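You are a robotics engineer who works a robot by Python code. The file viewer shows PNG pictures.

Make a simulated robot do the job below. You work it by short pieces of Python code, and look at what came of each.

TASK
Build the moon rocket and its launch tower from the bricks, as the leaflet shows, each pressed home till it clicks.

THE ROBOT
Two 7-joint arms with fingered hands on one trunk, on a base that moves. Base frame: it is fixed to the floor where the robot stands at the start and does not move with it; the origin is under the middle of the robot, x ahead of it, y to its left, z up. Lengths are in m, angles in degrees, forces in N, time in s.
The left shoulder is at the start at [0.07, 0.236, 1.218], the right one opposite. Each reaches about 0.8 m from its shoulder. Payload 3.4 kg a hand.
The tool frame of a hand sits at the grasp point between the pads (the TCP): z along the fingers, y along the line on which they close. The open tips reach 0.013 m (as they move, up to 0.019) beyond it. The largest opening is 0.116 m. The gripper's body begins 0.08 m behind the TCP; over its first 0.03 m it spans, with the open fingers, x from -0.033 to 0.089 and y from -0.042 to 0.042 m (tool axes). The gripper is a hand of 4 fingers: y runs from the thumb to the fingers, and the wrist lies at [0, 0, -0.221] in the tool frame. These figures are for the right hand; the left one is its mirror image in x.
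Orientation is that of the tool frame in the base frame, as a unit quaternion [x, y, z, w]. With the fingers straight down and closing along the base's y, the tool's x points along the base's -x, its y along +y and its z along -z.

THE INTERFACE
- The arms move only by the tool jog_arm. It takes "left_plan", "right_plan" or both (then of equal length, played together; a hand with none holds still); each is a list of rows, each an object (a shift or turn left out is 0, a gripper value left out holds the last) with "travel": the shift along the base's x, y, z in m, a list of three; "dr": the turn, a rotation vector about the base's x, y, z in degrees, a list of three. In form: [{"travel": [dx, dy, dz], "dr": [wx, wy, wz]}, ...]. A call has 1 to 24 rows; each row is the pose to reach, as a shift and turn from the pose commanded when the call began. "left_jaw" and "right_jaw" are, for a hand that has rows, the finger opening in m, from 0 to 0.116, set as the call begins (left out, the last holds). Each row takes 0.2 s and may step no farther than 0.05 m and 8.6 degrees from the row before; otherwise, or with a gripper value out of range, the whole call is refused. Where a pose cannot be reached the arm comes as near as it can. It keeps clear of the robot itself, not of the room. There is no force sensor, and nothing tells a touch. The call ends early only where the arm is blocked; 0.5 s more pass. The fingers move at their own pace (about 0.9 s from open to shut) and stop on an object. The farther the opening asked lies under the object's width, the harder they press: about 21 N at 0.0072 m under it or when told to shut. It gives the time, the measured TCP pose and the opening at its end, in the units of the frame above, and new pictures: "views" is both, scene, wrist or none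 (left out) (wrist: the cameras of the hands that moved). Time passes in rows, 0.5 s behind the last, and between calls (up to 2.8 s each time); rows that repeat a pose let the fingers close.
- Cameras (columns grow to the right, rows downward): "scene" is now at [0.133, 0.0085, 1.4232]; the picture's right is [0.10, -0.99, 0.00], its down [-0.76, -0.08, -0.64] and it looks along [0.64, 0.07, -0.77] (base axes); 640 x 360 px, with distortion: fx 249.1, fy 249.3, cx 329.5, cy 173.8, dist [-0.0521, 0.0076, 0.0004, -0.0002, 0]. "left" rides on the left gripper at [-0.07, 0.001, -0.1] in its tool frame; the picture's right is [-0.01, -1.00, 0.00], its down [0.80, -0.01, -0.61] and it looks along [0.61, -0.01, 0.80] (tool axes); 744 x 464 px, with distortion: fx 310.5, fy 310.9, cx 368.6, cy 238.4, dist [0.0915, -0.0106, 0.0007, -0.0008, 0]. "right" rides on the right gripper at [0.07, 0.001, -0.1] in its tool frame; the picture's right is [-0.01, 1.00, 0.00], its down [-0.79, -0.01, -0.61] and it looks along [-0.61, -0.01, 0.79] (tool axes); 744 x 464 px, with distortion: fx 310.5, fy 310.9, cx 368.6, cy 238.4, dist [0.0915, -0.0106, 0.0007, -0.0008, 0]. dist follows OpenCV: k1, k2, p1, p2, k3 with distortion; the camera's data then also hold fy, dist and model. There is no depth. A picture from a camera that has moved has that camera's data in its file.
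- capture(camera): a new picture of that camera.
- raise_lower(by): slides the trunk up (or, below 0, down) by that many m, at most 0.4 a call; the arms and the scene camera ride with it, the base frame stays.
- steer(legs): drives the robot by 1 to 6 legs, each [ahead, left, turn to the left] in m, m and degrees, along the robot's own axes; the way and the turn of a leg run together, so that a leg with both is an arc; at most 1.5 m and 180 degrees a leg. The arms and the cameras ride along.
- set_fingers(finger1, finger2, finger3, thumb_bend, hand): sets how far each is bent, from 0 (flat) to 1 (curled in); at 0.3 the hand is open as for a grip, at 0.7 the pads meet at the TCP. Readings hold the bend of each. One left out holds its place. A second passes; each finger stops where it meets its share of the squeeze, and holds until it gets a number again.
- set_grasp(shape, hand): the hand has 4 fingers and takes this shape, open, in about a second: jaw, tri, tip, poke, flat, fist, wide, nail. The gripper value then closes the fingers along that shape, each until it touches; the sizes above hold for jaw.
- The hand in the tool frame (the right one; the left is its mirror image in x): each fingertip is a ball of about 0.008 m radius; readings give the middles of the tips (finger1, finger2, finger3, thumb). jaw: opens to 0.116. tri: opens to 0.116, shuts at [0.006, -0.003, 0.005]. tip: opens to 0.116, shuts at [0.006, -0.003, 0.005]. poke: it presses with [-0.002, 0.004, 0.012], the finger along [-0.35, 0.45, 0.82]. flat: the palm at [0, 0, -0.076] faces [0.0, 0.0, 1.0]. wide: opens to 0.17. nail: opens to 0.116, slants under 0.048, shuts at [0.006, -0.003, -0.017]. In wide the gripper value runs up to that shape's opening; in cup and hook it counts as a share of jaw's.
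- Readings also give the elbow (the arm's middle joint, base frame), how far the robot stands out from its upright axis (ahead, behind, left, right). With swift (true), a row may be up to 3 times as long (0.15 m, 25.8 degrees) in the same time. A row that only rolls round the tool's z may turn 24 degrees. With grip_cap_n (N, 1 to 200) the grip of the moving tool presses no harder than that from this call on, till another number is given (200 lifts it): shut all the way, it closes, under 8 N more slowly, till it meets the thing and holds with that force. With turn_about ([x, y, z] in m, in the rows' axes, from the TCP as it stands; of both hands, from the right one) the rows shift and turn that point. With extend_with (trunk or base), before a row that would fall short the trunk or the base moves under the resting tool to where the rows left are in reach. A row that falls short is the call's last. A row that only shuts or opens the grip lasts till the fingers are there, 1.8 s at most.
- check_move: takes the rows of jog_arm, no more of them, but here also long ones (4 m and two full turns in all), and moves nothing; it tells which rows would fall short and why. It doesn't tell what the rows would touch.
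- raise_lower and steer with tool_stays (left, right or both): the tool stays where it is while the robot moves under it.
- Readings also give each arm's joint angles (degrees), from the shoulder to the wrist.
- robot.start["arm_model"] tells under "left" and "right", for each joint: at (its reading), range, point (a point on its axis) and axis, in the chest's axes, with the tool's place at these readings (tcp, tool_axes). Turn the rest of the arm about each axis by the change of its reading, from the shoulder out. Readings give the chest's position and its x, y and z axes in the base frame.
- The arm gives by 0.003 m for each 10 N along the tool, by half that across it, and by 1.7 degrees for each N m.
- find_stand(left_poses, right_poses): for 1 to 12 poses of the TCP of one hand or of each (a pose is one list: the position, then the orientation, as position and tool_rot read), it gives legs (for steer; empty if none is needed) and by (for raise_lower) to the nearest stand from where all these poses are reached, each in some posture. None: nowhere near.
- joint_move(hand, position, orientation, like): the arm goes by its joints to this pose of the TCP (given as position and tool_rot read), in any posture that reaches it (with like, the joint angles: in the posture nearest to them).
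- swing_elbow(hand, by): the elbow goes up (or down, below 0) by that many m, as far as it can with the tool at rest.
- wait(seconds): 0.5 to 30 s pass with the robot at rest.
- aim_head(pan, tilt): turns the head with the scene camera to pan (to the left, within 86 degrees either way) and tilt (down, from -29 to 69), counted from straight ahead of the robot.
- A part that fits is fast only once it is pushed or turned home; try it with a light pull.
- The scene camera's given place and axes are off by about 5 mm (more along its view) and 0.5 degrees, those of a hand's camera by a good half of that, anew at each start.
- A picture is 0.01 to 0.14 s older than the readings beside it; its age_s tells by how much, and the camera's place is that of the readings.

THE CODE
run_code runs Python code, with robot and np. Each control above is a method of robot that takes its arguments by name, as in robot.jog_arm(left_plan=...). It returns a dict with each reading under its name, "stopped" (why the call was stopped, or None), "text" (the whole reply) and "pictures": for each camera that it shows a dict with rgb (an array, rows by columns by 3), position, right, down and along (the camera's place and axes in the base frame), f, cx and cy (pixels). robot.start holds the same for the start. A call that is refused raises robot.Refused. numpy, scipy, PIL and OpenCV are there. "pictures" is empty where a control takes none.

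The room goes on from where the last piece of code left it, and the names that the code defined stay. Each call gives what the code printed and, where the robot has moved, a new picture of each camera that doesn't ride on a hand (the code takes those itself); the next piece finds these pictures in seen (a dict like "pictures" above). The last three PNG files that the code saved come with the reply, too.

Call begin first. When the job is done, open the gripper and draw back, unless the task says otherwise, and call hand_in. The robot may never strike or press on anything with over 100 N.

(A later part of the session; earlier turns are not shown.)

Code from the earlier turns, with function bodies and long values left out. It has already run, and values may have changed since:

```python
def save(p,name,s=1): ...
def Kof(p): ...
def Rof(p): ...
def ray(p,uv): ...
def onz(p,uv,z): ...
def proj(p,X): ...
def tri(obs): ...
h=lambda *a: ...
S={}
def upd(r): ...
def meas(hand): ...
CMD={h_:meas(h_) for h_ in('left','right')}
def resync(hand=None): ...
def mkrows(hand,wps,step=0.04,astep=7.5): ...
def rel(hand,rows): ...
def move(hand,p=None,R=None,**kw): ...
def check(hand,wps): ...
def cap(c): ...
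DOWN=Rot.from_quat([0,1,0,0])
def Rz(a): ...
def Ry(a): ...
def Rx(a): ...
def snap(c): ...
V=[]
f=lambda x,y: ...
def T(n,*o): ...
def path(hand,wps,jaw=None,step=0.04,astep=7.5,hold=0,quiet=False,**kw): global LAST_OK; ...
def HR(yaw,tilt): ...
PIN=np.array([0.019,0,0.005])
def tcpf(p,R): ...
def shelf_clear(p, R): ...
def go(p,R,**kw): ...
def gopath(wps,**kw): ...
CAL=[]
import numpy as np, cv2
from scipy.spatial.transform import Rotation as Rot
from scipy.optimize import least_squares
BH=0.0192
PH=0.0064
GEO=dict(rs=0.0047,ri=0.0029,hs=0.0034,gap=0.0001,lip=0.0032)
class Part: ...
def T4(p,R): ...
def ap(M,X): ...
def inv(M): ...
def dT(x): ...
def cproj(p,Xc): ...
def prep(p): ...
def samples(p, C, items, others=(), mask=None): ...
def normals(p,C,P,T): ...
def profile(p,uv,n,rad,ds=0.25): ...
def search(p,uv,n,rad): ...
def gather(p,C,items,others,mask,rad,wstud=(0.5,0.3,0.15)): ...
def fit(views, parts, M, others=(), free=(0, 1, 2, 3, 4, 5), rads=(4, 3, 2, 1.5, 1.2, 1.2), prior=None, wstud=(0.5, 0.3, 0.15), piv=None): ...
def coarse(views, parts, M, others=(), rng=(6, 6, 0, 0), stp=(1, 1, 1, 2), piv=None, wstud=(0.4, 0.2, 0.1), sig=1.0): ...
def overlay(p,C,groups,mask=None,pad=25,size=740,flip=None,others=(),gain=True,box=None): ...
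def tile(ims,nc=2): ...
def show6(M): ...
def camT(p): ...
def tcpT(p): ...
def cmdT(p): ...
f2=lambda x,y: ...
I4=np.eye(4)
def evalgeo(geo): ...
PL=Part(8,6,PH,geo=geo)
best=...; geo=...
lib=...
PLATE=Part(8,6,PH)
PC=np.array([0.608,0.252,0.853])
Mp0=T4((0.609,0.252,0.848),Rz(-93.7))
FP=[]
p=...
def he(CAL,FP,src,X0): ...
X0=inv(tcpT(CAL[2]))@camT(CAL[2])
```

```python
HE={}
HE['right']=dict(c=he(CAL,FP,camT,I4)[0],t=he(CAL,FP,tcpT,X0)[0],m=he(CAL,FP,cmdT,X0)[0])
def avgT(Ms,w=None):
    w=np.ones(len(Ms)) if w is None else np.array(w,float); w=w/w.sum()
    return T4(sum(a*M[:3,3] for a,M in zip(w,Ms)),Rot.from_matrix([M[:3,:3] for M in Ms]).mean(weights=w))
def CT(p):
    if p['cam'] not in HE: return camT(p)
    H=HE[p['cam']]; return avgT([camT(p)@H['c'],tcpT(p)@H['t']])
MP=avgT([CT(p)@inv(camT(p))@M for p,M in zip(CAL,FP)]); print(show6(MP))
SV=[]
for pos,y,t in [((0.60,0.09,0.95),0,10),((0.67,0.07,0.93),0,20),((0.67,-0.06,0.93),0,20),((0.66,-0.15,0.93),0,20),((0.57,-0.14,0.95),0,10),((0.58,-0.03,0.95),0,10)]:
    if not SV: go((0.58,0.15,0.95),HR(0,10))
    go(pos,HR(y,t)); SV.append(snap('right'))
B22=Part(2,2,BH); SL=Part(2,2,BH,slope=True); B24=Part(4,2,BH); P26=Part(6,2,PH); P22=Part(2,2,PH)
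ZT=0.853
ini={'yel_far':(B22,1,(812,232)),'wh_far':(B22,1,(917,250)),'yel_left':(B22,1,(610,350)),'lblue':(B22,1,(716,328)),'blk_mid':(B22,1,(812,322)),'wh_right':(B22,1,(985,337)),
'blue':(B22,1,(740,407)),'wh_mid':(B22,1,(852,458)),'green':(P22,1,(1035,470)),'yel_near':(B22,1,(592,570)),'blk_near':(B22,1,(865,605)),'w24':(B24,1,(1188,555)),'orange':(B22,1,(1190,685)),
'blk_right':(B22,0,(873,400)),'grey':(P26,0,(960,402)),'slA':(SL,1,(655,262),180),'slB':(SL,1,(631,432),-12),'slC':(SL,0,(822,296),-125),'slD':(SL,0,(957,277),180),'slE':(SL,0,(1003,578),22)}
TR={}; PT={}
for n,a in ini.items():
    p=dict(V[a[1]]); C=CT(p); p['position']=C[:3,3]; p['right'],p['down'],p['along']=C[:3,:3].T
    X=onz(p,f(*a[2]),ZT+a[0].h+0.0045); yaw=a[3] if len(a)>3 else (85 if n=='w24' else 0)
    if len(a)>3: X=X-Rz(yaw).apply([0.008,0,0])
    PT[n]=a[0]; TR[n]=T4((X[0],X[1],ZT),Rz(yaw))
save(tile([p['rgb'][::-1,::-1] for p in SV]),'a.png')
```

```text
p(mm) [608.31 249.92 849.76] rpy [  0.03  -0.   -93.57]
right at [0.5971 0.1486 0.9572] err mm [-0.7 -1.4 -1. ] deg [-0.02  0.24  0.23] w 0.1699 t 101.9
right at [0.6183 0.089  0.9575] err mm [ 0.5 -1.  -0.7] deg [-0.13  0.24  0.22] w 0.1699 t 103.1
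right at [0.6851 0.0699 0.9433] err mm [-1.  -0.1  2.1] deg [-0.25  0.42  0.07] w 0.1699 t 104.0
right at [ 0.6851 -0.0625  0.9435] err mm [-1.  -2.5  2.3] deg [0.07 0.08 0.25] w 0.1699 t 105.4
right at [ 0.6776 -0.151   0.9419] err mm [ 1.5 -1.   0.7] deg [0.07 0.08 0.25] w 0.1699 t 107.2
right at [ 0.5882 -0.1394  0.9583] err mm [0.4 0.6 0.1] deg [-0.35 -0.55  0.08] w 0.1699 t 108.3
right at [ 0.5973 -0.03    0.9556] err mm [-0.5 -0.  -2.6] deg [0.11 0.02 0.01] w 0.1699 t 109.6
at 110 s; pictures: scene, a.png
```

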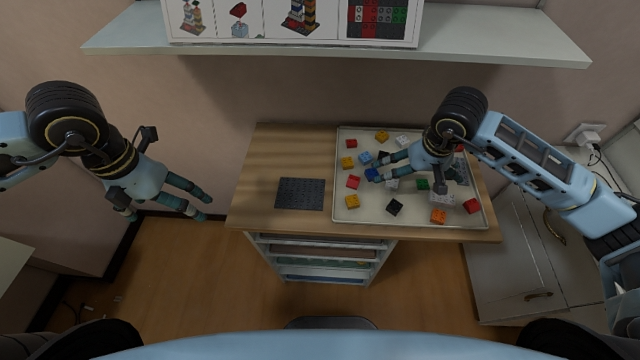

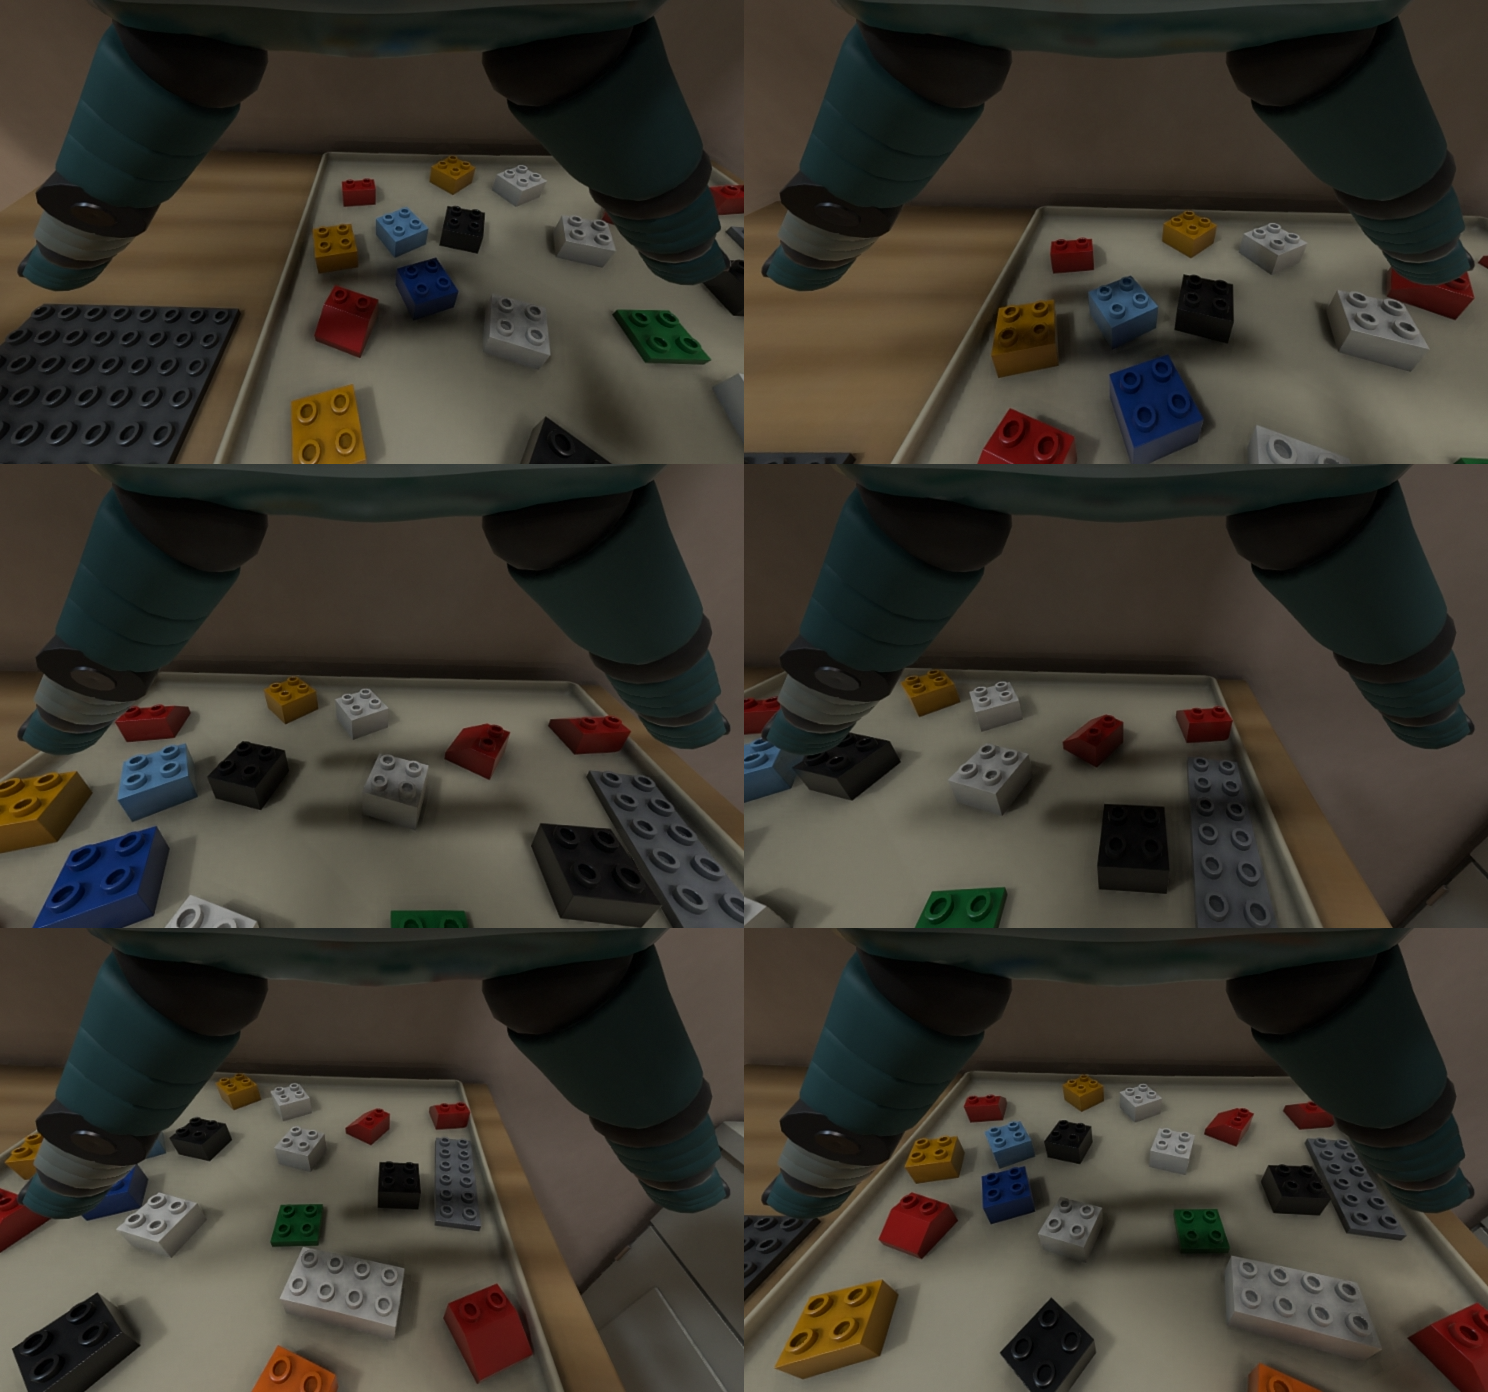

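```python
# mask of the hand in 'wide' shape (drawn on the flipped picture)
def polymask(polys):
    m=np.zeros((464,744),np.uint8)
    for q in polys: cv2.fillPoly(m,[np.array(q,np.int32)],1)
    return m[::-1,::-1].astype(bool)
MW=polymask([[(0,0),(744,0),(744,290),(690,292),(620,250),(580,195),(500,110),(476,62),(274,62),(246,118),(150,220),(104,285),(50,298),(0,290)]])
VW=[(p,CT(p),MW) for p in SV]
def vis(views,part,M,k=3):
    sc=[]
    for p,C,m in views:
        n=len(samples(p,C,[(part,M)],(),m)[0])/max(1,len(samples(dict(p,rgb=np.zeros((4000,4000)),cx=2000,cy=2000),C,[(part,M)])[0]))
        d=ap(inv(C),M[None,:3,3])[0]; sc.append(n**2/np.linalg.norm(d))
    return [views[i] for i in np.argsort(sc)[::-1][:k]]
ims=[]
for n in TR:
    v=vis(VW,PT[n],TR[n]); it=[(PT[n],I4)]
    M=coarse(v,it,TR[n],rng=(7,7,0,45 if PT[n] in(B22,P22) else 18),stp=(1,1,1,3))
    oth=[(PT[k],TR[k]) for k in TR if k!=n and np.linalg.norm(TR[k][:3,3]-M[:3,3])<0.08]
    M,inf=fit(v,it,M,others=(),free=(0,1,2,5)); TR[n]=M
    print(n,show6(M),round(inf['rms'],2),round(inf['inl'],2))
    ims.append(overlay(v[0][0],v[0][1],[[(PT[n],M)]],MW,pad=8,size=300))
save(tile(ims,5),'a.png')
```

```text
yel_far p(mm) [804.87   9.73 854.2 ] rpy [ 0.    0.   41.34] 0.33 0.54
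wh_far p(mm) [784.35 -50.99 854.32] rpy [ 0.    0.   28.63] 0.26 0.65
yel_left p(mm) [702.55 122.68 852.95] rpy [ 0.    0.   11.69] 0.36 0.51
lblue p(mm) [720.99  67.76 853.4 ] rpy [ 0.    0.   29.28] 0.38 0.47
blk_mid p(mm) [721.78  15.87 855.18] rpy [  0.     0.   -17.41] 0.39 0.46
wh_right p(mm) [709.06 -74.44 854.42] rpy [  0.     0.   -19.23] 0.3 0.6
blue p(mm) [663.09  54.6  853.24] rpy [ 0.    0.   19.42] 0.38 0.48
wh_mid p(mm) [630.34   3.   854.08] rpy [  0.    0.  -18.5] 0.3 0.6
green p(mm) [632.36 -84.74 854.33] rpy [0.   0.   0.87] 0.43 0.41
yel_near p(mm) [575.77 112.6  854.41] rpy [ 0.    0.   13.13] 0.46 0.38
blk_near p(mm) [559.39   6.32 853.53] rpy [  0.     0.   -39.61] 0.34 0.52
w24 p(mm) [ 583.   -122.2   852.74] rpy [ 0.    0.   76.83] 0.24 0.69
orange p(mm) [ 532.49 -100.48  853.03] rpy [  0.     0.   -22.64] 0.26 0.66
blk_right p(mm) [ 664.85 -158.22  853.87] rpy [ 0.    0.   -2.95] 0.37 0.49
grey p(mm) [ 678.93 -206.14  852.91] rpy [ 0.    0.   -8.89] 0.34 0.52
slA p(mm) [782.94 106.55 853.74] rpy [   0.      0.   -173.38] 0.39 0.46
slB p(mm) [636.55 107.58 855.03] rpy [  0.    0.  -21.9] 0.38 0.47
slC p(mm) [ 746.48 -132.69  854.38] rpy [   0.      0.   -126.21] 0.37 0.48
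slD p(mm) [ 766.06 -215.83  853.8 ] rpy [   0.      0.   -174.78] 0.35 0.51
slE p(mm) [ 562.86 -199.31  851.94] rpy [ 0.   0.  21.1] 0.3 0.59
at 110 s; pictures: a.png
```

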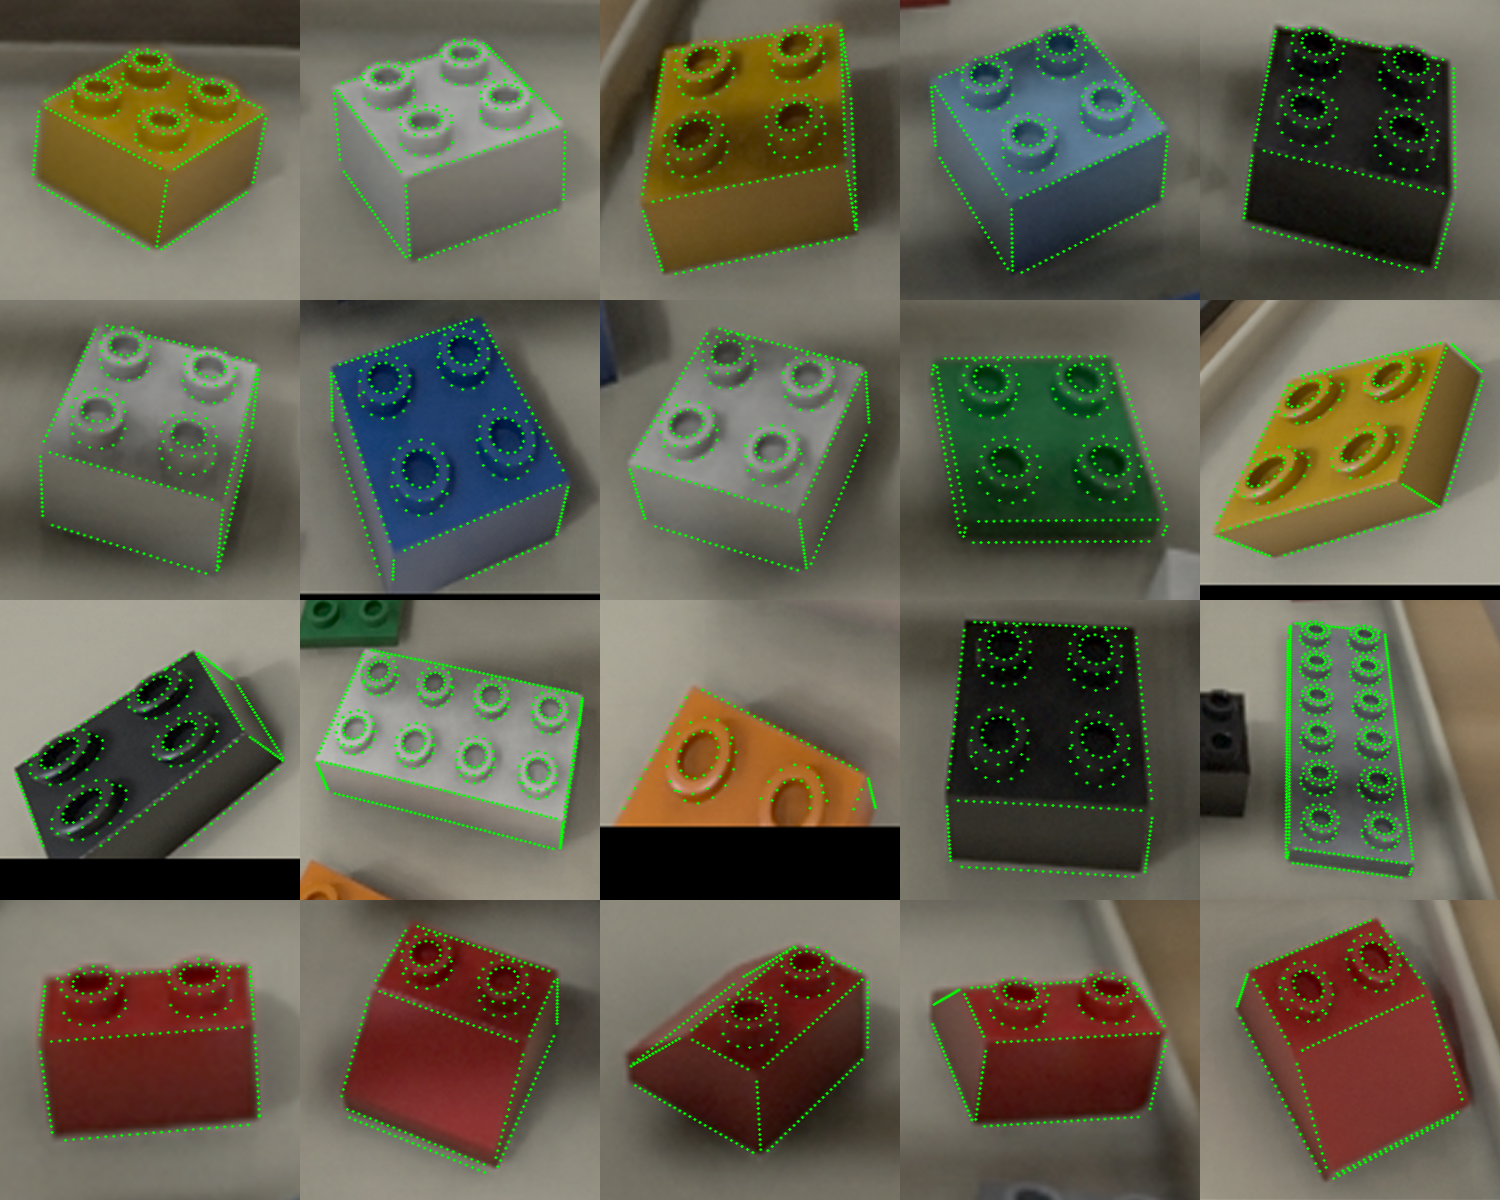

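```python
for lip in[0.0032,0.004,0.0048,0.0056,0.0064]:
    P_=Part(2,2,BH,True,geo=dict(lip=lip)); o=[]
    for n in['slB','slE','slC','slD']:
        for v in vis(VW,SL,TR[n],2):
            M,inf=fit([v],[(P_,I4)],TR[n],free=(0,1,2,5),rads=(3,2,1.5,1.2)); o.append(inf['inl'])
    print(lip,np.round(o,2),np.mean(o))
def cal(p):
    p=dict(p); C=CT(p); p['position']=C[:3,3]; p['right'],p['down'],p['along']=C[:3,:3].T; return p
print('near left',tri([(cal(V[1]),f(433,727)),(cal(V[2]),f(590,707))]))
print('far left',tri([(cal(V[1]),f(602,209)),(cal(V[2]),f(686,184)),(cal(SV[0]),f2(325,154)),(cal(SV[1]),f2(1039-744,208)),(cal(SV[5]),f2(968-744,1072-928))]))
print('far right',tri([(cal(V[0]),f(968,225)),(cal(SV[2]),f2(577,683-464)),(cal(SV[3]),f2(1214-744,677-464)),(cal(SV[4]),f2(461,1081-928))]))
print('near right',onz(cal(V[0]),f(1123,793),0.866))
Xt=HE['right']['t']; pt=dict(CAL[0],position=Xt[:3,3],right=Xt[:3,0],down=Xt[:3,1],along=Xt[:3,2])
def onx(uv,x):
    d=ray(pt,uv)[0]; return pt['position']+d*(x-pt['position'][0])/d[0]
for uv in[(303,178),(275,197),(185,245),(185,400),(432,178),(462,193),(555,235),(550,400)]: print(uv,onx(uv,0.019))
print(proj(pt,[0.019,0.0235,0.005]),proj(pt,[0.019,-0.0235,0.005]),proj(pt,[-0.019,0.0235,0.005]))
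```

```text
0.0032 [0.65 0.6  0.64 0.74 0.7  0.57 0.75 0.74] 0.6743874649188748
0.004 [0.66 0.59 0.64 0.74 0.71 0.6  0.75 0.73] 0.6778215093918732
0.0048 [0.61 0.59 0.66 0.73 0.69 0.63 0.72 0.72] 0.6691023495004256
0.0056 [0.63 0.66 0.73 0.75 0.62 0.68 0.73 0.7 ] 0.6858449052526198
0.0064 [0.73 0.77 0.75 0.78 0.71 0.73 0.75 0.71] 0.7400416042215316
near left (array([0.5238, 0.1637, 0.8587]), [0.08440617743667296, 0.08676018561526869])
far left (array([0.8483, 0.1466, 0.8637]), [0.46333954445262326, 0.9708857544345774, 1.3115605096176293, 0.8848540899844233, 0.26108213927247453])
far right (array([ 0.8235, -0.2401,  0.866 ]), [0.259709157253164, 0.44414516676080346, 0.884959271258825, 0.7357148108094427])
near right [ 0.5011 -0.2188  0.866 ]
(303, 178) [ 0.019  -0.0241  0.0048]
(275, 197) [ 0.019  -0.0313 -0.0093]
(185, 245) [ 0.019 -0.049 -0.035]
(185, 400) [ 0.019  -0.0298 -0.0759]
(432, 178) [0.019  0.0241 0.0037]
(462, 193) [ 0.019   0.0324 -0.0079]
(555, 235) [ 0.019   0.0517 -0.0321]
(550, 400) [ 0.019   0.0299 -0.0763]
[429.7775 176.4276] [304.7919 177.6902] [420.421 253.642]
at 110 s; pictures: none, as the robot has not moved
```

```python
GEO['lip']=0.0064; lib=lib.replace("lip=0.0032","lip=0.0064"); open('lib.py','w').write(lib)
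SL=Part(2,2,BH,True)
for n in TR:
    if n.startswith('sl'):
        PT[n]=SL; TR[n]=fit(vis(VW,SL,TR[n]),[(SL,I4)],TR[n],free=(0,1,2,5))[0]; print(n,show6(TR[n]))
ZT=0.8537
RIM=np.array([(0.526,0.1625,0.863),(0.848,0.147,0.863),(0.8235,-0.240,0.863),(0.501,-0.219,0.863)])
def fingers(w,wfree=None):
    out=[]
    for x,ww in((0.019,w),(-0.019,w if wfree is None else wfree)):
        y=ww/2+0.008
        ch=[(y,0.005,0.008),(y+0.008-0.08*(ww-0.032),-0.009,0.0085),(0.050+(ww-0.032)*0.25,-0.034,0.0115),(0.030,-0.076,0.014)]
        for sg in(1,-1):
            for a,b in zip(ch[:-1],ch[1:]):
                for t in np.linspace(0,1,7):
                    q=np.array(a)*(1-t)+np.array(b)*t; out.append((x,sg*q[0],q[1],q[2]))
    return np.array(out)
def sdf(part,M,X):
    Xl=ap(inv(M),X); a,b=part.nx*0.008,part.ny*0.008
    d=np.abs(Xl-[0,0,part.h/2])-[a,b,part.h/2]; s=np.linalg.norm(np.maximum(d,0),axis=1)+np.minimum(d.max(1),0)
    if part.slope: s=np.maximum(s,(Xl@part.planes[:,:3].T+part.planes[:,3]).max(1))
    for c in part.studs:
        d=np.c_[np.linalg.norm(Xl[:,:2]-c[:2],axis=1)-0.0047,np.abs(Xl[:,2]-c[2]-0.00225)-0.00225]
        s=np.minimum(s,np.linalg.norm(np.maximum(d,0),axis=1)+np.minimum(d.max(1),0))
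    return s
def rimd(X):
    s=np.full(len(X),9.)
    for i in range(4):
        a,b=RIM[i],RIM[(i+1)%4]; t=np.clip((X-a)@(b-a)/((b-a)@(b-a)),0,1); d=X-(a+t[:,None]*(b-a)); d[:,2]=np.maximum(d[:,2],0)
        s=np.minimum(s,np.linalg.norm(d,axis=1)-0.003)
    return s
def clear(pin,R,w,obs,rim=True,wfree=None):
    F=fingers(w,wfree); X=tcpf(pin,R)+R.apply(F[:,:3]); o={}
    for k,(pt_,M) in obs.items():
        if np.linalg.norm(M[:3,3]-pin)<0.15: o[k]=(sdf(pt_,M,X)-F[:,3]).min()
    if rim: o['rim']=(rimd(X)-F[:,3]).min()
    k=min(o,key=o.get); return round(o[k]*1e3,1),k
def yawof(M): return np.degrees(np.arctan2(M[1,0],M[0,0]))
def options(n,tilt=30,w=0.040,hz=0.0135):
    M=TR[n]; obs={k:(PT[k],TR[k]) for k in TR if k!=n}; o=[]
    for k in range(4):
        if PT[n] in(SL,B24,P26) and k%2: continue
        Y=(yawof(M)+90*k+45)%360-45
        if Y>135: continue
        pin=ap(M,np.array([[0.004 if PT[n] is SL else 0,0,0]]))[0]; pin[2]=ZT+(hz if PT[n].h>0.01 else 0.0082)
        o.append((round(Y),clear(pin,HR(Y,tilt),w,obs),round(shelf_clear(tcpf(pin,HR(Y,tilt)),HR(Y,tilt))*1e3)))
    return o
for n in TR: print(n,options(n))
```

```text
slA p(mm) [782.99 106.63 853.64] rpy [   0.      0.   -173.15]
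slB p(mm) [636.55 107.46 854.76] rpy [  0.     0.   -22.03]
slC p(mm) [ 746.59 -132.81  854.16] rpy [   0.      0.   -126.39]
slD p(mm) [ 766.12 -215.92  853.71] rpy [   0.      0.   -175.17]
slE p(mm) [ 562.82 -199.27  852.02] rpy [ 0.    0.   20.96]
yel_far [(41, (np.float64(4.2), 'rim'), 73), (131, (np.float64(2.7), 'rim'), 73)]
wh_far [(29, (np.float64(1.9), 'yel_far'), 73), (119, (np.float64(3.8), 'yel_far'), 73)]
yel_left [(12, (np.float64(-5.1), 'rim'), 87), (102, (np.float64(6.3), 'slB'), 73)]
lblue [(29, (np.float64(-3.1), 'blk_mid'), 76), (119, (np.float64(3.3), 'blue'), 73)]
blk_mid [(-17, (np.float64(-3.8), 'lblue'), 78), (73, (np.float64(4.4), 'lblue'), 73)]
wh_right [(-19, (np.float64(7.8), 'slC'), 80), (71, (np.float64(13.0), 'slC'), 73)]
blue [(19, (np.float64(-4.6), 'slB'), 102), (109, (np.float64(1.1), 'lblue'), 73)]
wh_mid [(-18, (np.float64(6.8), 'blue'), 124), (72, (np.float64(5.0), 'blk_near'), 85)]
green [(1, (np.float64(14.9), 'w24'), 125), (91, (np.float64(-6.8), 'w24'), 79)]
yel_near [(13, (np.float64(9.4), 'rim'), 170), (103, (np.float64(9.8), 'slB'), 89)]
blk_near [(-40, (np.float64(9.3), 'wh_mid'), 166), (50, (np.float64(7.4), 'rim'), 150)]
w24 [(77, (np.float64(-0.4), 'orange'), 100)]
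orange [(-23, (np.float64(3.1), 'rim'), 194), (67, (np.float64(-5.9), 'rim'), 146)]
blk_right [(-3, (np.float64(-1.1), 'grey'), 98), (87, (np.float64(18.5), 'grey'), 73)]
grey [(-9, (np.float64(-9.5), 'blk_right'), 94)]
slA [(7, (np.float64(5.5), 'rim'), 73)]
slB [(-22, (np.float64(1.9), 'blue'), 120)]
slC [(54, (np.float64(15.6), 'wh_right'), 73)]
slD [(5, (np.float64(-2.0), 'rim'), 73)]
slE [(21, (np.float64(-6.8), 'rim'), 158)]
at 110 s; pictures: none, as the robot has not moved
```

```python
TILT=30
def fmask(p,w,wfree=None,margin=0.0012,hand='right'):
    F=fingers(w,wfree); Xi=inv(HE['right']['t']); Xc=ap(Xi,F[:,:3]); m=np.zeros((464,744),np.uint8)
    for c,r in zip(Xc,F[:,3]):
        d=c/np.linalg.norm(c); a=np.cross(d,[0,1,0]); a/=np.linalg.norm(a); b=np.cross(d,a); an=np.arange(16)*np.pi/8
        uv=cproj(p,c+(r+margin)*(np.outer(np.cos(an),a)+np.outer(np.sin(an),b)))
        if uv.min()>-900: cv2.fillConvexPoly(m,uv.round().astype(np.int32),1)
    m[405:]=1
    return m.astype(bool)
def pinpose(M,part,Y,hz=None,dx=None):
    if dx is None: dx=0.004 if part.slope else 0
    if hz is None: hz=0.0135 if part.h>0.01 else 0.0085
    Yp=yawof(M); Y=Yp+90*np.round((Y-Yp)/90)
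    return ap(M,np.array([[dx,0,hz]]))[0],Y
def look_tray(n,w,crs=True,free=(0,1,2,5)):
    p=snap('right'); C=CT(p); m=fmask(p,w); v=[(p,C,m)]; it=[(PT[n],I4)]
    oth=[(PT[k],TR[k]) for k in TR if k!=n and np.linalg.norm(TR[k][:3,3]-TR[n][:3,3])<0.09]
    M=coarse(v,it,TR[n],oth,rng=(3,3,1,2),stp=(0.75,0.75,1,2)) if crs else TR[n]
    M,inf=fit(v,it,M,oth,free=free,rads=(3,2,1.5,1.2,1.2))
    print(n,show6(M),'moved',np.round((M[:3,3]-TR[n][:3,3])*1e3,1),'rms',round(inf['rms'],2),'inl',round(inf['inl'],2))
    return p,C,m,M
upd(robot.set_grasp(shape='jaw',hand='right'))
n='yel_near'; pin,Y=pinpose(TR[n],PT[n],13); R=HR(Y,TILT)
go(pin+[0,0,0.04],R,jaw=0.042)
p,C,m,M=look_tray(n,0.042)
im=p['rgb'].copy(); im[m]=im[m]//2+np.array([60,0,0],np.uint8)
save(im[::-1,::-1],'a.png',1.5); save(overlay(p,C,[[(PT[n],M)]],m),'b.png')
```

```text
right at [0.5882 0.114  0.9203] err mm [-1.2 -1.8 -1.4] deg [-0.02 -0.12  0.3 ] w 0.0412 t 112.5
yel_near p(mm) [577.48 113.23 852.59] rpy [ 0.    0.   13.87] moved [ 1.7  0.6 -1.8] rms 0.23 inl 0.71
at 112 s; pictures: scene, a.png, b.png
```

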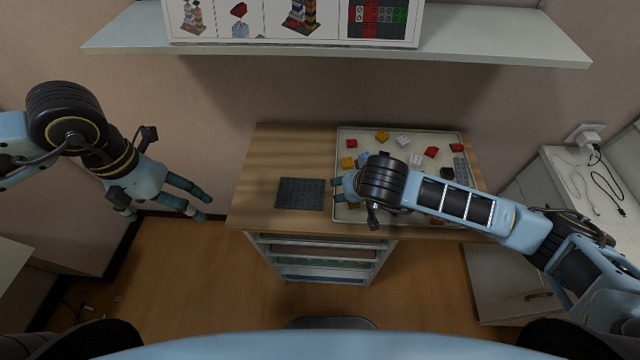

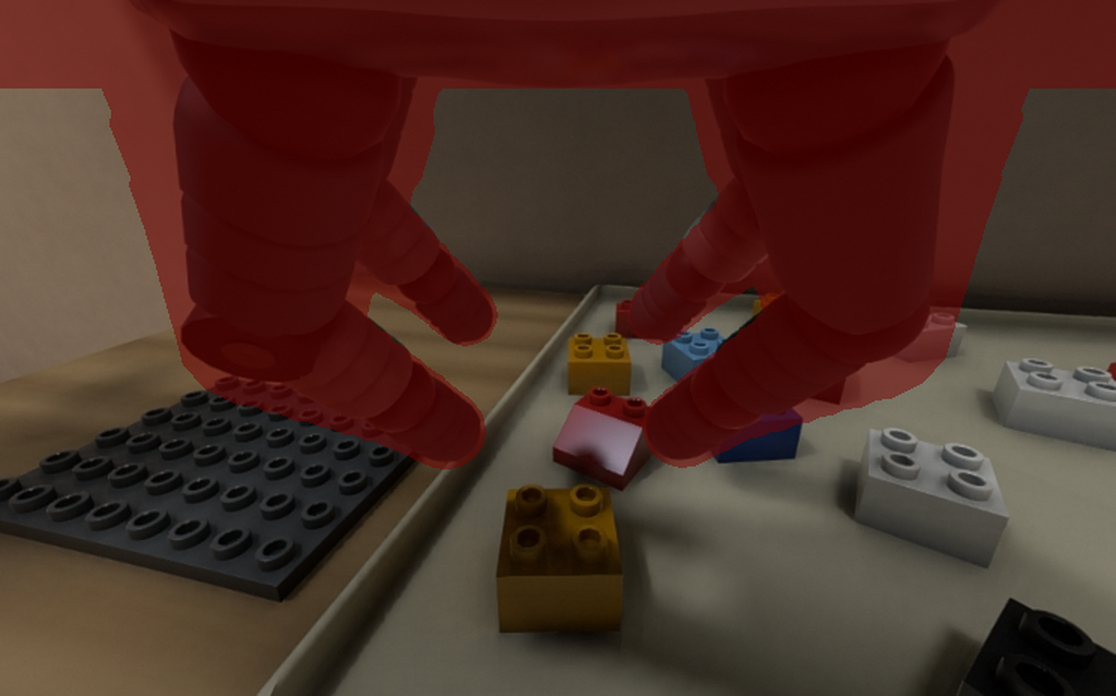

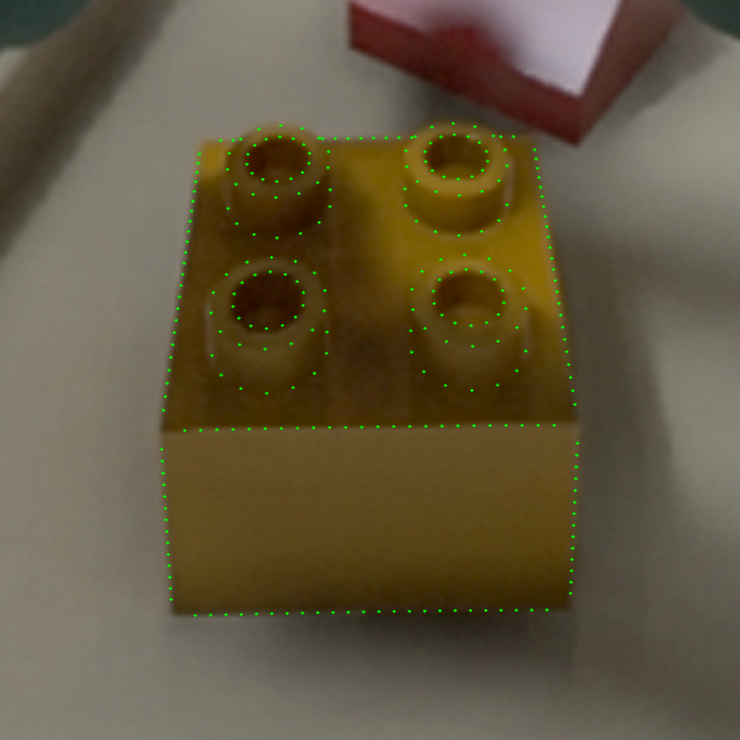

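```python
XT=HE['right']['t']
def HT(p): return CT(p)@inv(XT)
def cmd4(): return T4(*CMD['right'])
def pr(M): return M[:3,3].copy(),Rot.from_matrix(M[:3,:3])
def corr(Hd,H):
    # command that brings the hand from its seen pose H to Hd
    p0,R0=CMD['right']; return p0+Hd[:3,3]-H[:3,3], Rot.from_matrix(Hd[:3,:3]@H[:3,:3].T)*R0
def up(d,**kw): return move('right',CMD['right'][0]+[0,0,d],**kw)
TR[n]=M; pin,Y=pinpose(M,PT[n],13); R=HR(Y,TILT); Hd=T4(tcpf(pin,R),R)
a,b=corr(Hd,HT(p)); path('right',[(a+[0,0,0.02],b),(a,b,0.01)])
p,C,m,M=look_tray(n,0.042); print('pinch in brick frame',ap(inv(M)@HT(p),PIN[None])*1e3, S['right_fingertips'])
o1=overlay(p,C,[[(PT[n],M)]],m,pad=45)
save(o1,'b.png')
```

```text
right at [0.5917 0.1157 0.8809] err mm [-0.9 -2.5 -0.4] deg [-0.13 -0.28  0.04] w 0.0415 t 113.5
yel_near p(mm) [577.62 113.56 853.5 ] rpy [ 0.    0.   13.59] moved [0.1 0.3 0.9] rms 0.29 inl 0.61
pinch in brick frame [[ 0.7764 -0.3849 13.6868]] [[0.0187, 0.0293, 0.0056], [-0.0186, 0.0289, 0.0045], [-0.0186, -0.0294, 0.0053], [0.0193, -0.0294, 0.0046]]
at 113 s; pictures: scene, b.png
```

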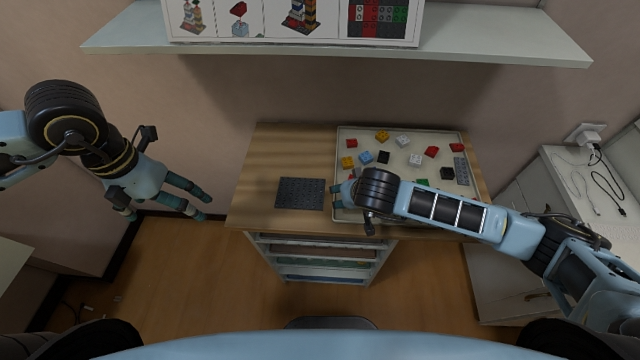

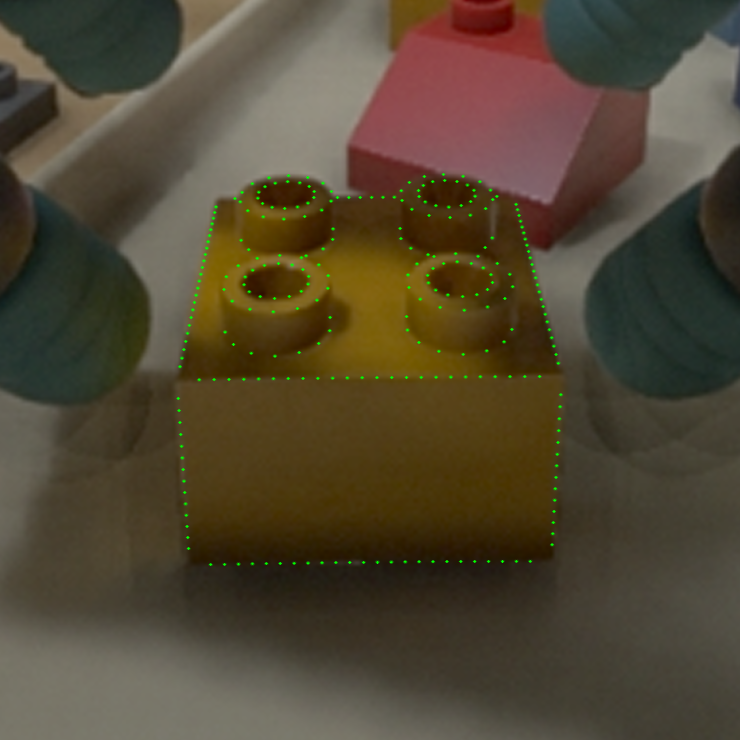

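```python
G0=inv(HT(p))@M   # brick in the tool frame
move('right',jaw=0.022,hold=3); print(S['right_fingertips'])
def inhand(part,G,w=0.031,wfree=0.022,p=None,crs=False,prior=None):
    p=p or snap('right'); m=fmask(p,w,wfree); v=[(p,XT,m)]
    if crs: G=coarse(v,[(part,I4)],G,rng=(3,3,3,4),stp=(0.75,0.75,0.75,2))
    G2,inf=fit(v,[(part,I4)],G,rads=(4,3,2,1.5,1.2,1.2),piv=(0,0,part.h*0.7),prior=prior)
    W=HT(p)@G2
    print('in hand: pinch in brick',np.round(ap(inv(G2),PIN[None])[0]*1e3,2),'world',show6(W),'rms',round(inf['rms'],2),'inl',round(inf['inl'],2),'sd',np.round(inf['sd'],2))
    return p,m,G2
p,m,G=inhand(B22,G0); o1=overlay(p,XT,[[(B22,G)]],m,pad=45,flip=True)
up(0.03,step=0.01); print(S['right_fingertips'])
p,m,G=inhand(B22,G); o2=overlay(p,XT,[[(B22,G)]],m,pad=45,flip=True)
save(tile([o1,o2]),'b.png')
```

```text
right at [0.5914 0.116  0.8821] err mm [-1.2 -2.2  0.8] deg [-0.22 -0.18 -0.09] w 0.0204 t 115.7
[[0.019, 0.0207, 0.0054], [-0.0192, 0.0155, 0.0039], [-0.019, -0.014, 0.0032], [0.0182, -0.0187, 0.0043]]
in hand: pinch in brick [-0.49 -1.28 15.43] world p(mm) [577.91 113.68 853.28] rpy [ 0.06  0.19 13.86] rms 0.29 inl 0.61 sd [0.31 0.07 0.22 0.48 0.33 0.38]
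right at [0.5919 0.1176 0.9108] err mm [-0.7 -0.6 -0.5] deg [-0.19 -0.4  -0.1 ] w 0.0194 t 117.0
[[0.0184, 0.0195, 0.0052], [-0.0187, 0.0166, 0.0045], [-0.0192, -0.0167, 0.0049], [0.0179, -0.0183, 0.0057]]
in hand: pinch in brick [-0.27 -1.28 15.88] world p(mm) [578.32 115.92 880.85] rpy [ 0.37 -0.41 13.52] rms 0.27 inl 0.63 sd [0.26 0.07 0.2  0.45 0.31 0.37]
at 117 s; pictures: scene, b.png
```

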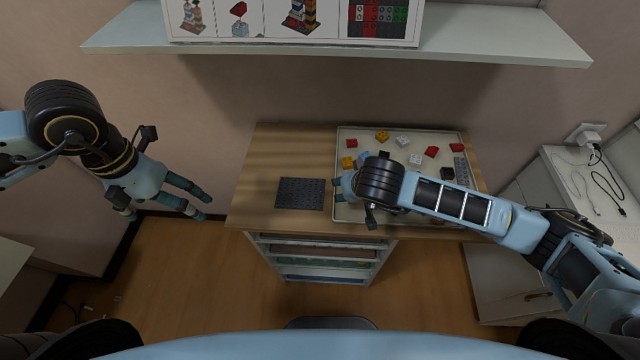

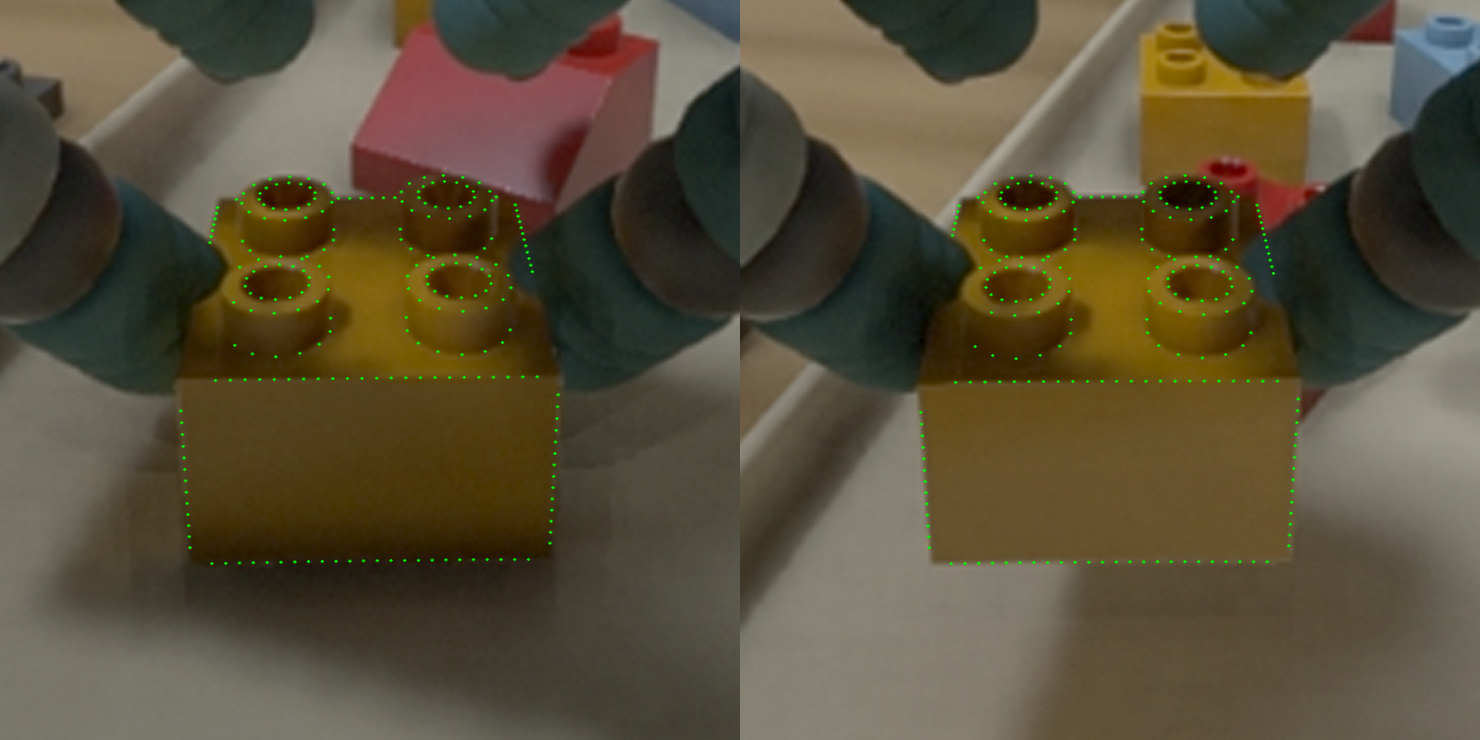

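```python
TR.pop('yel_near')
BUILT=[(PLATE,I4)]
def slot(u,v,z,yaw=0): return T4((u*1e-3,v*1e-3,PH+z),Rz(yaw))
def nearest_sym(L,G,Y,part):
    # target pose (plate frame), turned by the part's symmetry so that the hand's yaw is near Y
    ks=[0] if part.slope else ([0,2] if part.nx!=part.ny else [0,1,2,3]); best=None
    for k in ks:
        L2=L@T4((0,0,0),Rz(90*k)); H=MP@L2@inv(G); d=(pr(H)[1]*HR(Y,TILT).inv()).magnitude()
        if best is None or d<best[0]: best=(d,L2)
    assert best[0]<0.6,best
    return best[1]
def both(part,G,w=0.029,wfree=0.022,crs=False,show=True,gprior=None):
    global MP
    p=snap('right'); m=fmask(p,w,wfree); C=CT(p); H=C@inv(XT)
    G2,i1=fit([(p,XT,m)],[(part,I4)],G,rads=(3,2,1.5,1.2,1.2),piv=(0,0,part.h*0.7),prior=gprior)
    oth=[(part,H@G2)]; M=MP
    if crs: M=coarse([(p,C,m)],BUILT,M,oth,rng=(3,3,2,1),stp=(0.75,0.75,1,1))
    M,i2=fit([(p,C,m)],BUILT,M,oth,rads=(4,3,2,1.5,1.2,1.2),prior=(5,5,5,0.3,0.3,3))
    o=overlay(p,C,[[(part,H@G2)],[(a,M@b) for a,b in BUILT]],m,flip=True,box=[cproj(p,ap(inv(XT),np.array([[0.019,-0.05,0.015]])))[0],cproj(p,ap(inv(XT),np.array([[0.019,0.05,0.015]])))[0]],pad=5) if show else None
    return dict(p=p,H=H,G=G2,M=M,i1=i1,i2=i2,o=o)
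def report(b,L):
    D=inv(b['M']@L)@b['H']@b['G']
    E=inv(b['M'])@b['H']@b['G']; d=E[:3,3]-L[:3,3]; rv=Rot.from_matrix(E[:3,:3]@L[:3,:3].T).as_rotvec(degrees=True)
    print('brick-target (plate frame u,v,z)',np.round(d*1e3,2),'rot',np.round(rv,2),'| inl',round(b['i1']['inl'],2),round(b['i2']['inl'],2),'| plate',show6(b['M']),'| pinch',np.round(ap(inv(b['G']),PIN[None])[0]*1e3,1))
    return d,rv
def above(L,dz): return T4((0,0,dz),Rz(0))@L
L=nearest_sym(slot(48,0,0),G,86,B22)
Hd=MP@above(L,0.012)@inv(G); a,b=pr(Hd)
path('right',[(CMD['right'][0]+[0,0,0.02],None),(a+[0,0,0.04],b),(a,b,0.02)])
B=both(B22,G,crs=True); report(B,L); save(B['o'],'b.png',1.5)
```

```text
right at [0.6066 0.2144 0.8977] err mm [-0.7 -1.3 -0.1] deg [-0.2   0.19 -0.08] w 0.0193 t 120.2
brick-target (plate frame u,v,z) [ 1.37 -0.56 12.95] rot [0.24 0.44 0.24] | inl 0.64 0.58 | plate p(mm) [607.95 249.44 849.58] rpy [  0.08  -0.08 -93.59] | pinch [ 0.7 -1.3 15.2]
at 120 s; pictures: scene, b.png
```

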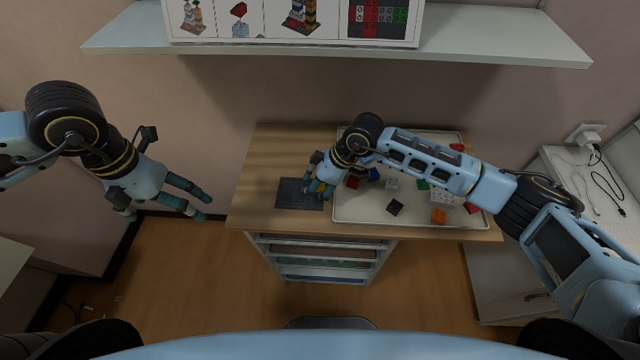

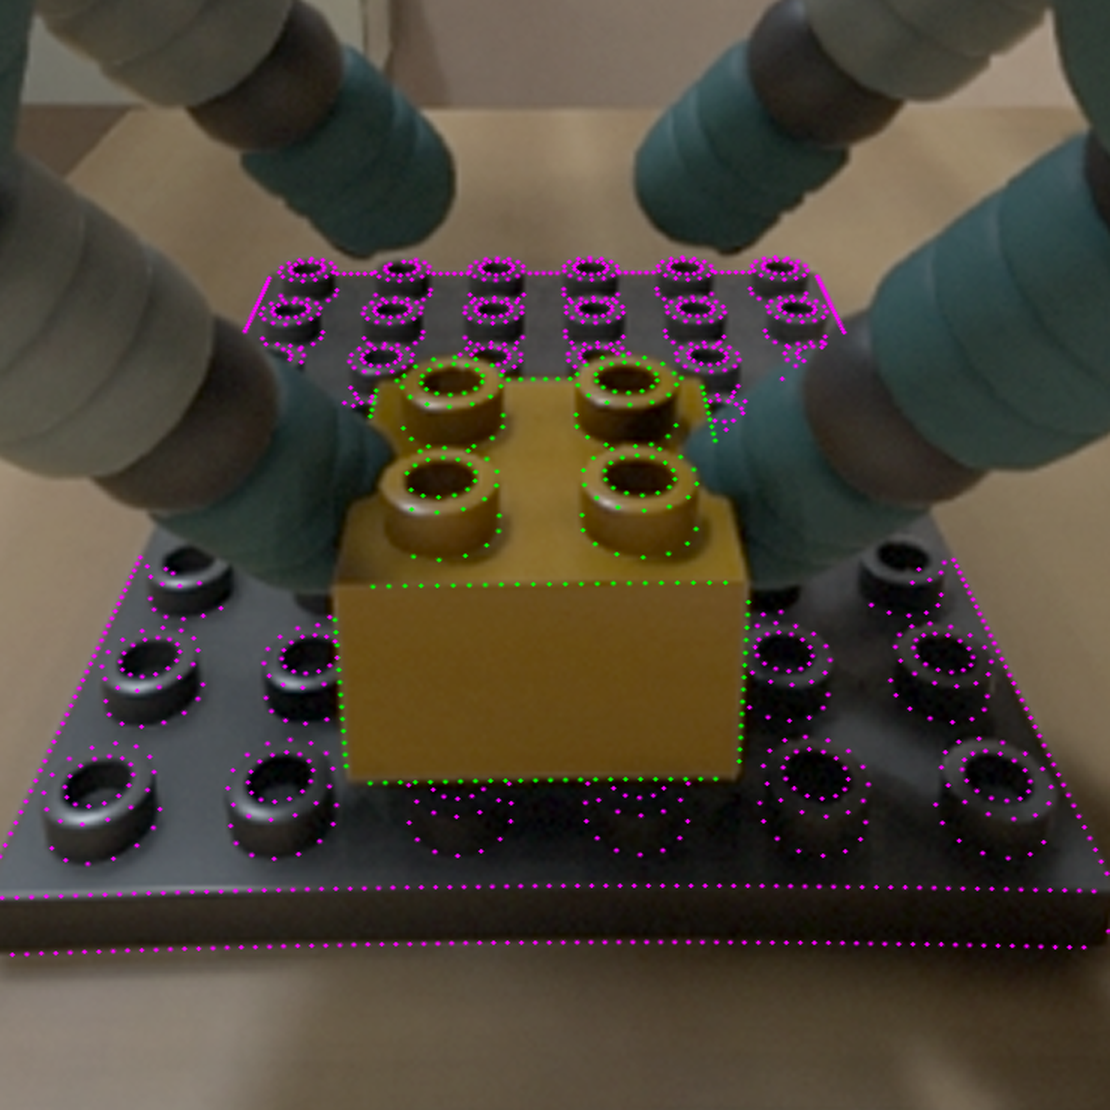

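```python
def HL(Y,tilt): return Rz(Y+180)*Ry(tilt)*DOWN
def leftpose(target,Y=-50,tilt=32,dist=0.205,h=0.075):
    R=HL(Y,tilt); c=np.array(target)-dist*np.array([np.cos(np.radians(Y)),np.sin(np.radians(Y)),0])+[0,0,h]
    return c-R.apply([-0.07,0,-0.1]),R
tg=np.array([0.608,0.245,0.865])
a,b=leftpose(tg); print(a)
wp=[((0.46,0.47,1.03),HL(-110,10)),((0.48,0.42,0.98),HL(-50,32)),(a,b)]
check('left',wp)
```

```text
[0.5484 0.316  0.8923]
left hand would fall short: row 2 (row 2: joint 4 at its end (1 is at the shoulder); short by 0.009 m and 8.0 degrees; another posture of the arm reaches the last pose; with extend_with the robot looks for a place from which the rows are in reach)
left fingertips at the last pose, as now bent (base frame): [[0.49, 0.284, 0.878], [0.511, 0.26, 0.899], [0.612, 0.345, 0.899], [0.591, 0.369, 0.878]]
at 120 s; pictures: scene
```

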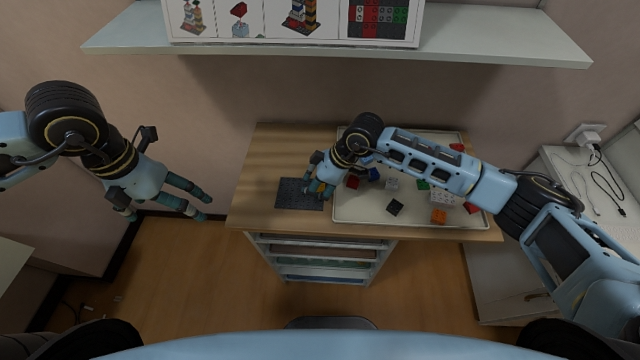

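```python
a,b=leftpose(tg,Y=-52,dist=0.215,h=0.078); print(a)
wp=[((0.50,0.46,1.0),HL(-110,10)),((0.53,0.39,0.94),HL(-60,28)),(a,b)]
r=check('left',wp)
if 'every row' in r['text']:
    path('left',wp[:2]); upd(robot.set_grasp(shape='wide',hand='left')); path('left',wp[2:],step=0.02)
    pl=snap('left'); save(pl['rgb'][::-1,::-1],'a.png',2); print(S['left_joint angles'],S['chest position'],S['right_position'])
```

```text
[0.5448 0.3259 0.8953]
every row is in reach
left fingertips at the last pose, as now bent (base frame): [[0.485, 0.296, 0.881], [0.505, 0.271, 0.902], [0.609, 0.352, 0.902], [0.589, 0.378, 0.881]]
left at [0.5302 0.391  0.9408] err mm [0.2 1.  0.8] deg [-0.33 -0.17 -0.17] w 0.1157 t 124.4
left at [0.5467 0.3258 0.8958] err mm [ 1.9 -0.1  0.5] deg [-0.01 -0.03 -0.06] w 0.1693 t 126.6
[72.2, 72.5, -103.6, 130.6, -124.1, 40.0, 106.3] [0.1522, 0.1714, 1.2346] [0.607, 0.2143, 0.8976]
at 127 s; pictures: scene, a.png
```

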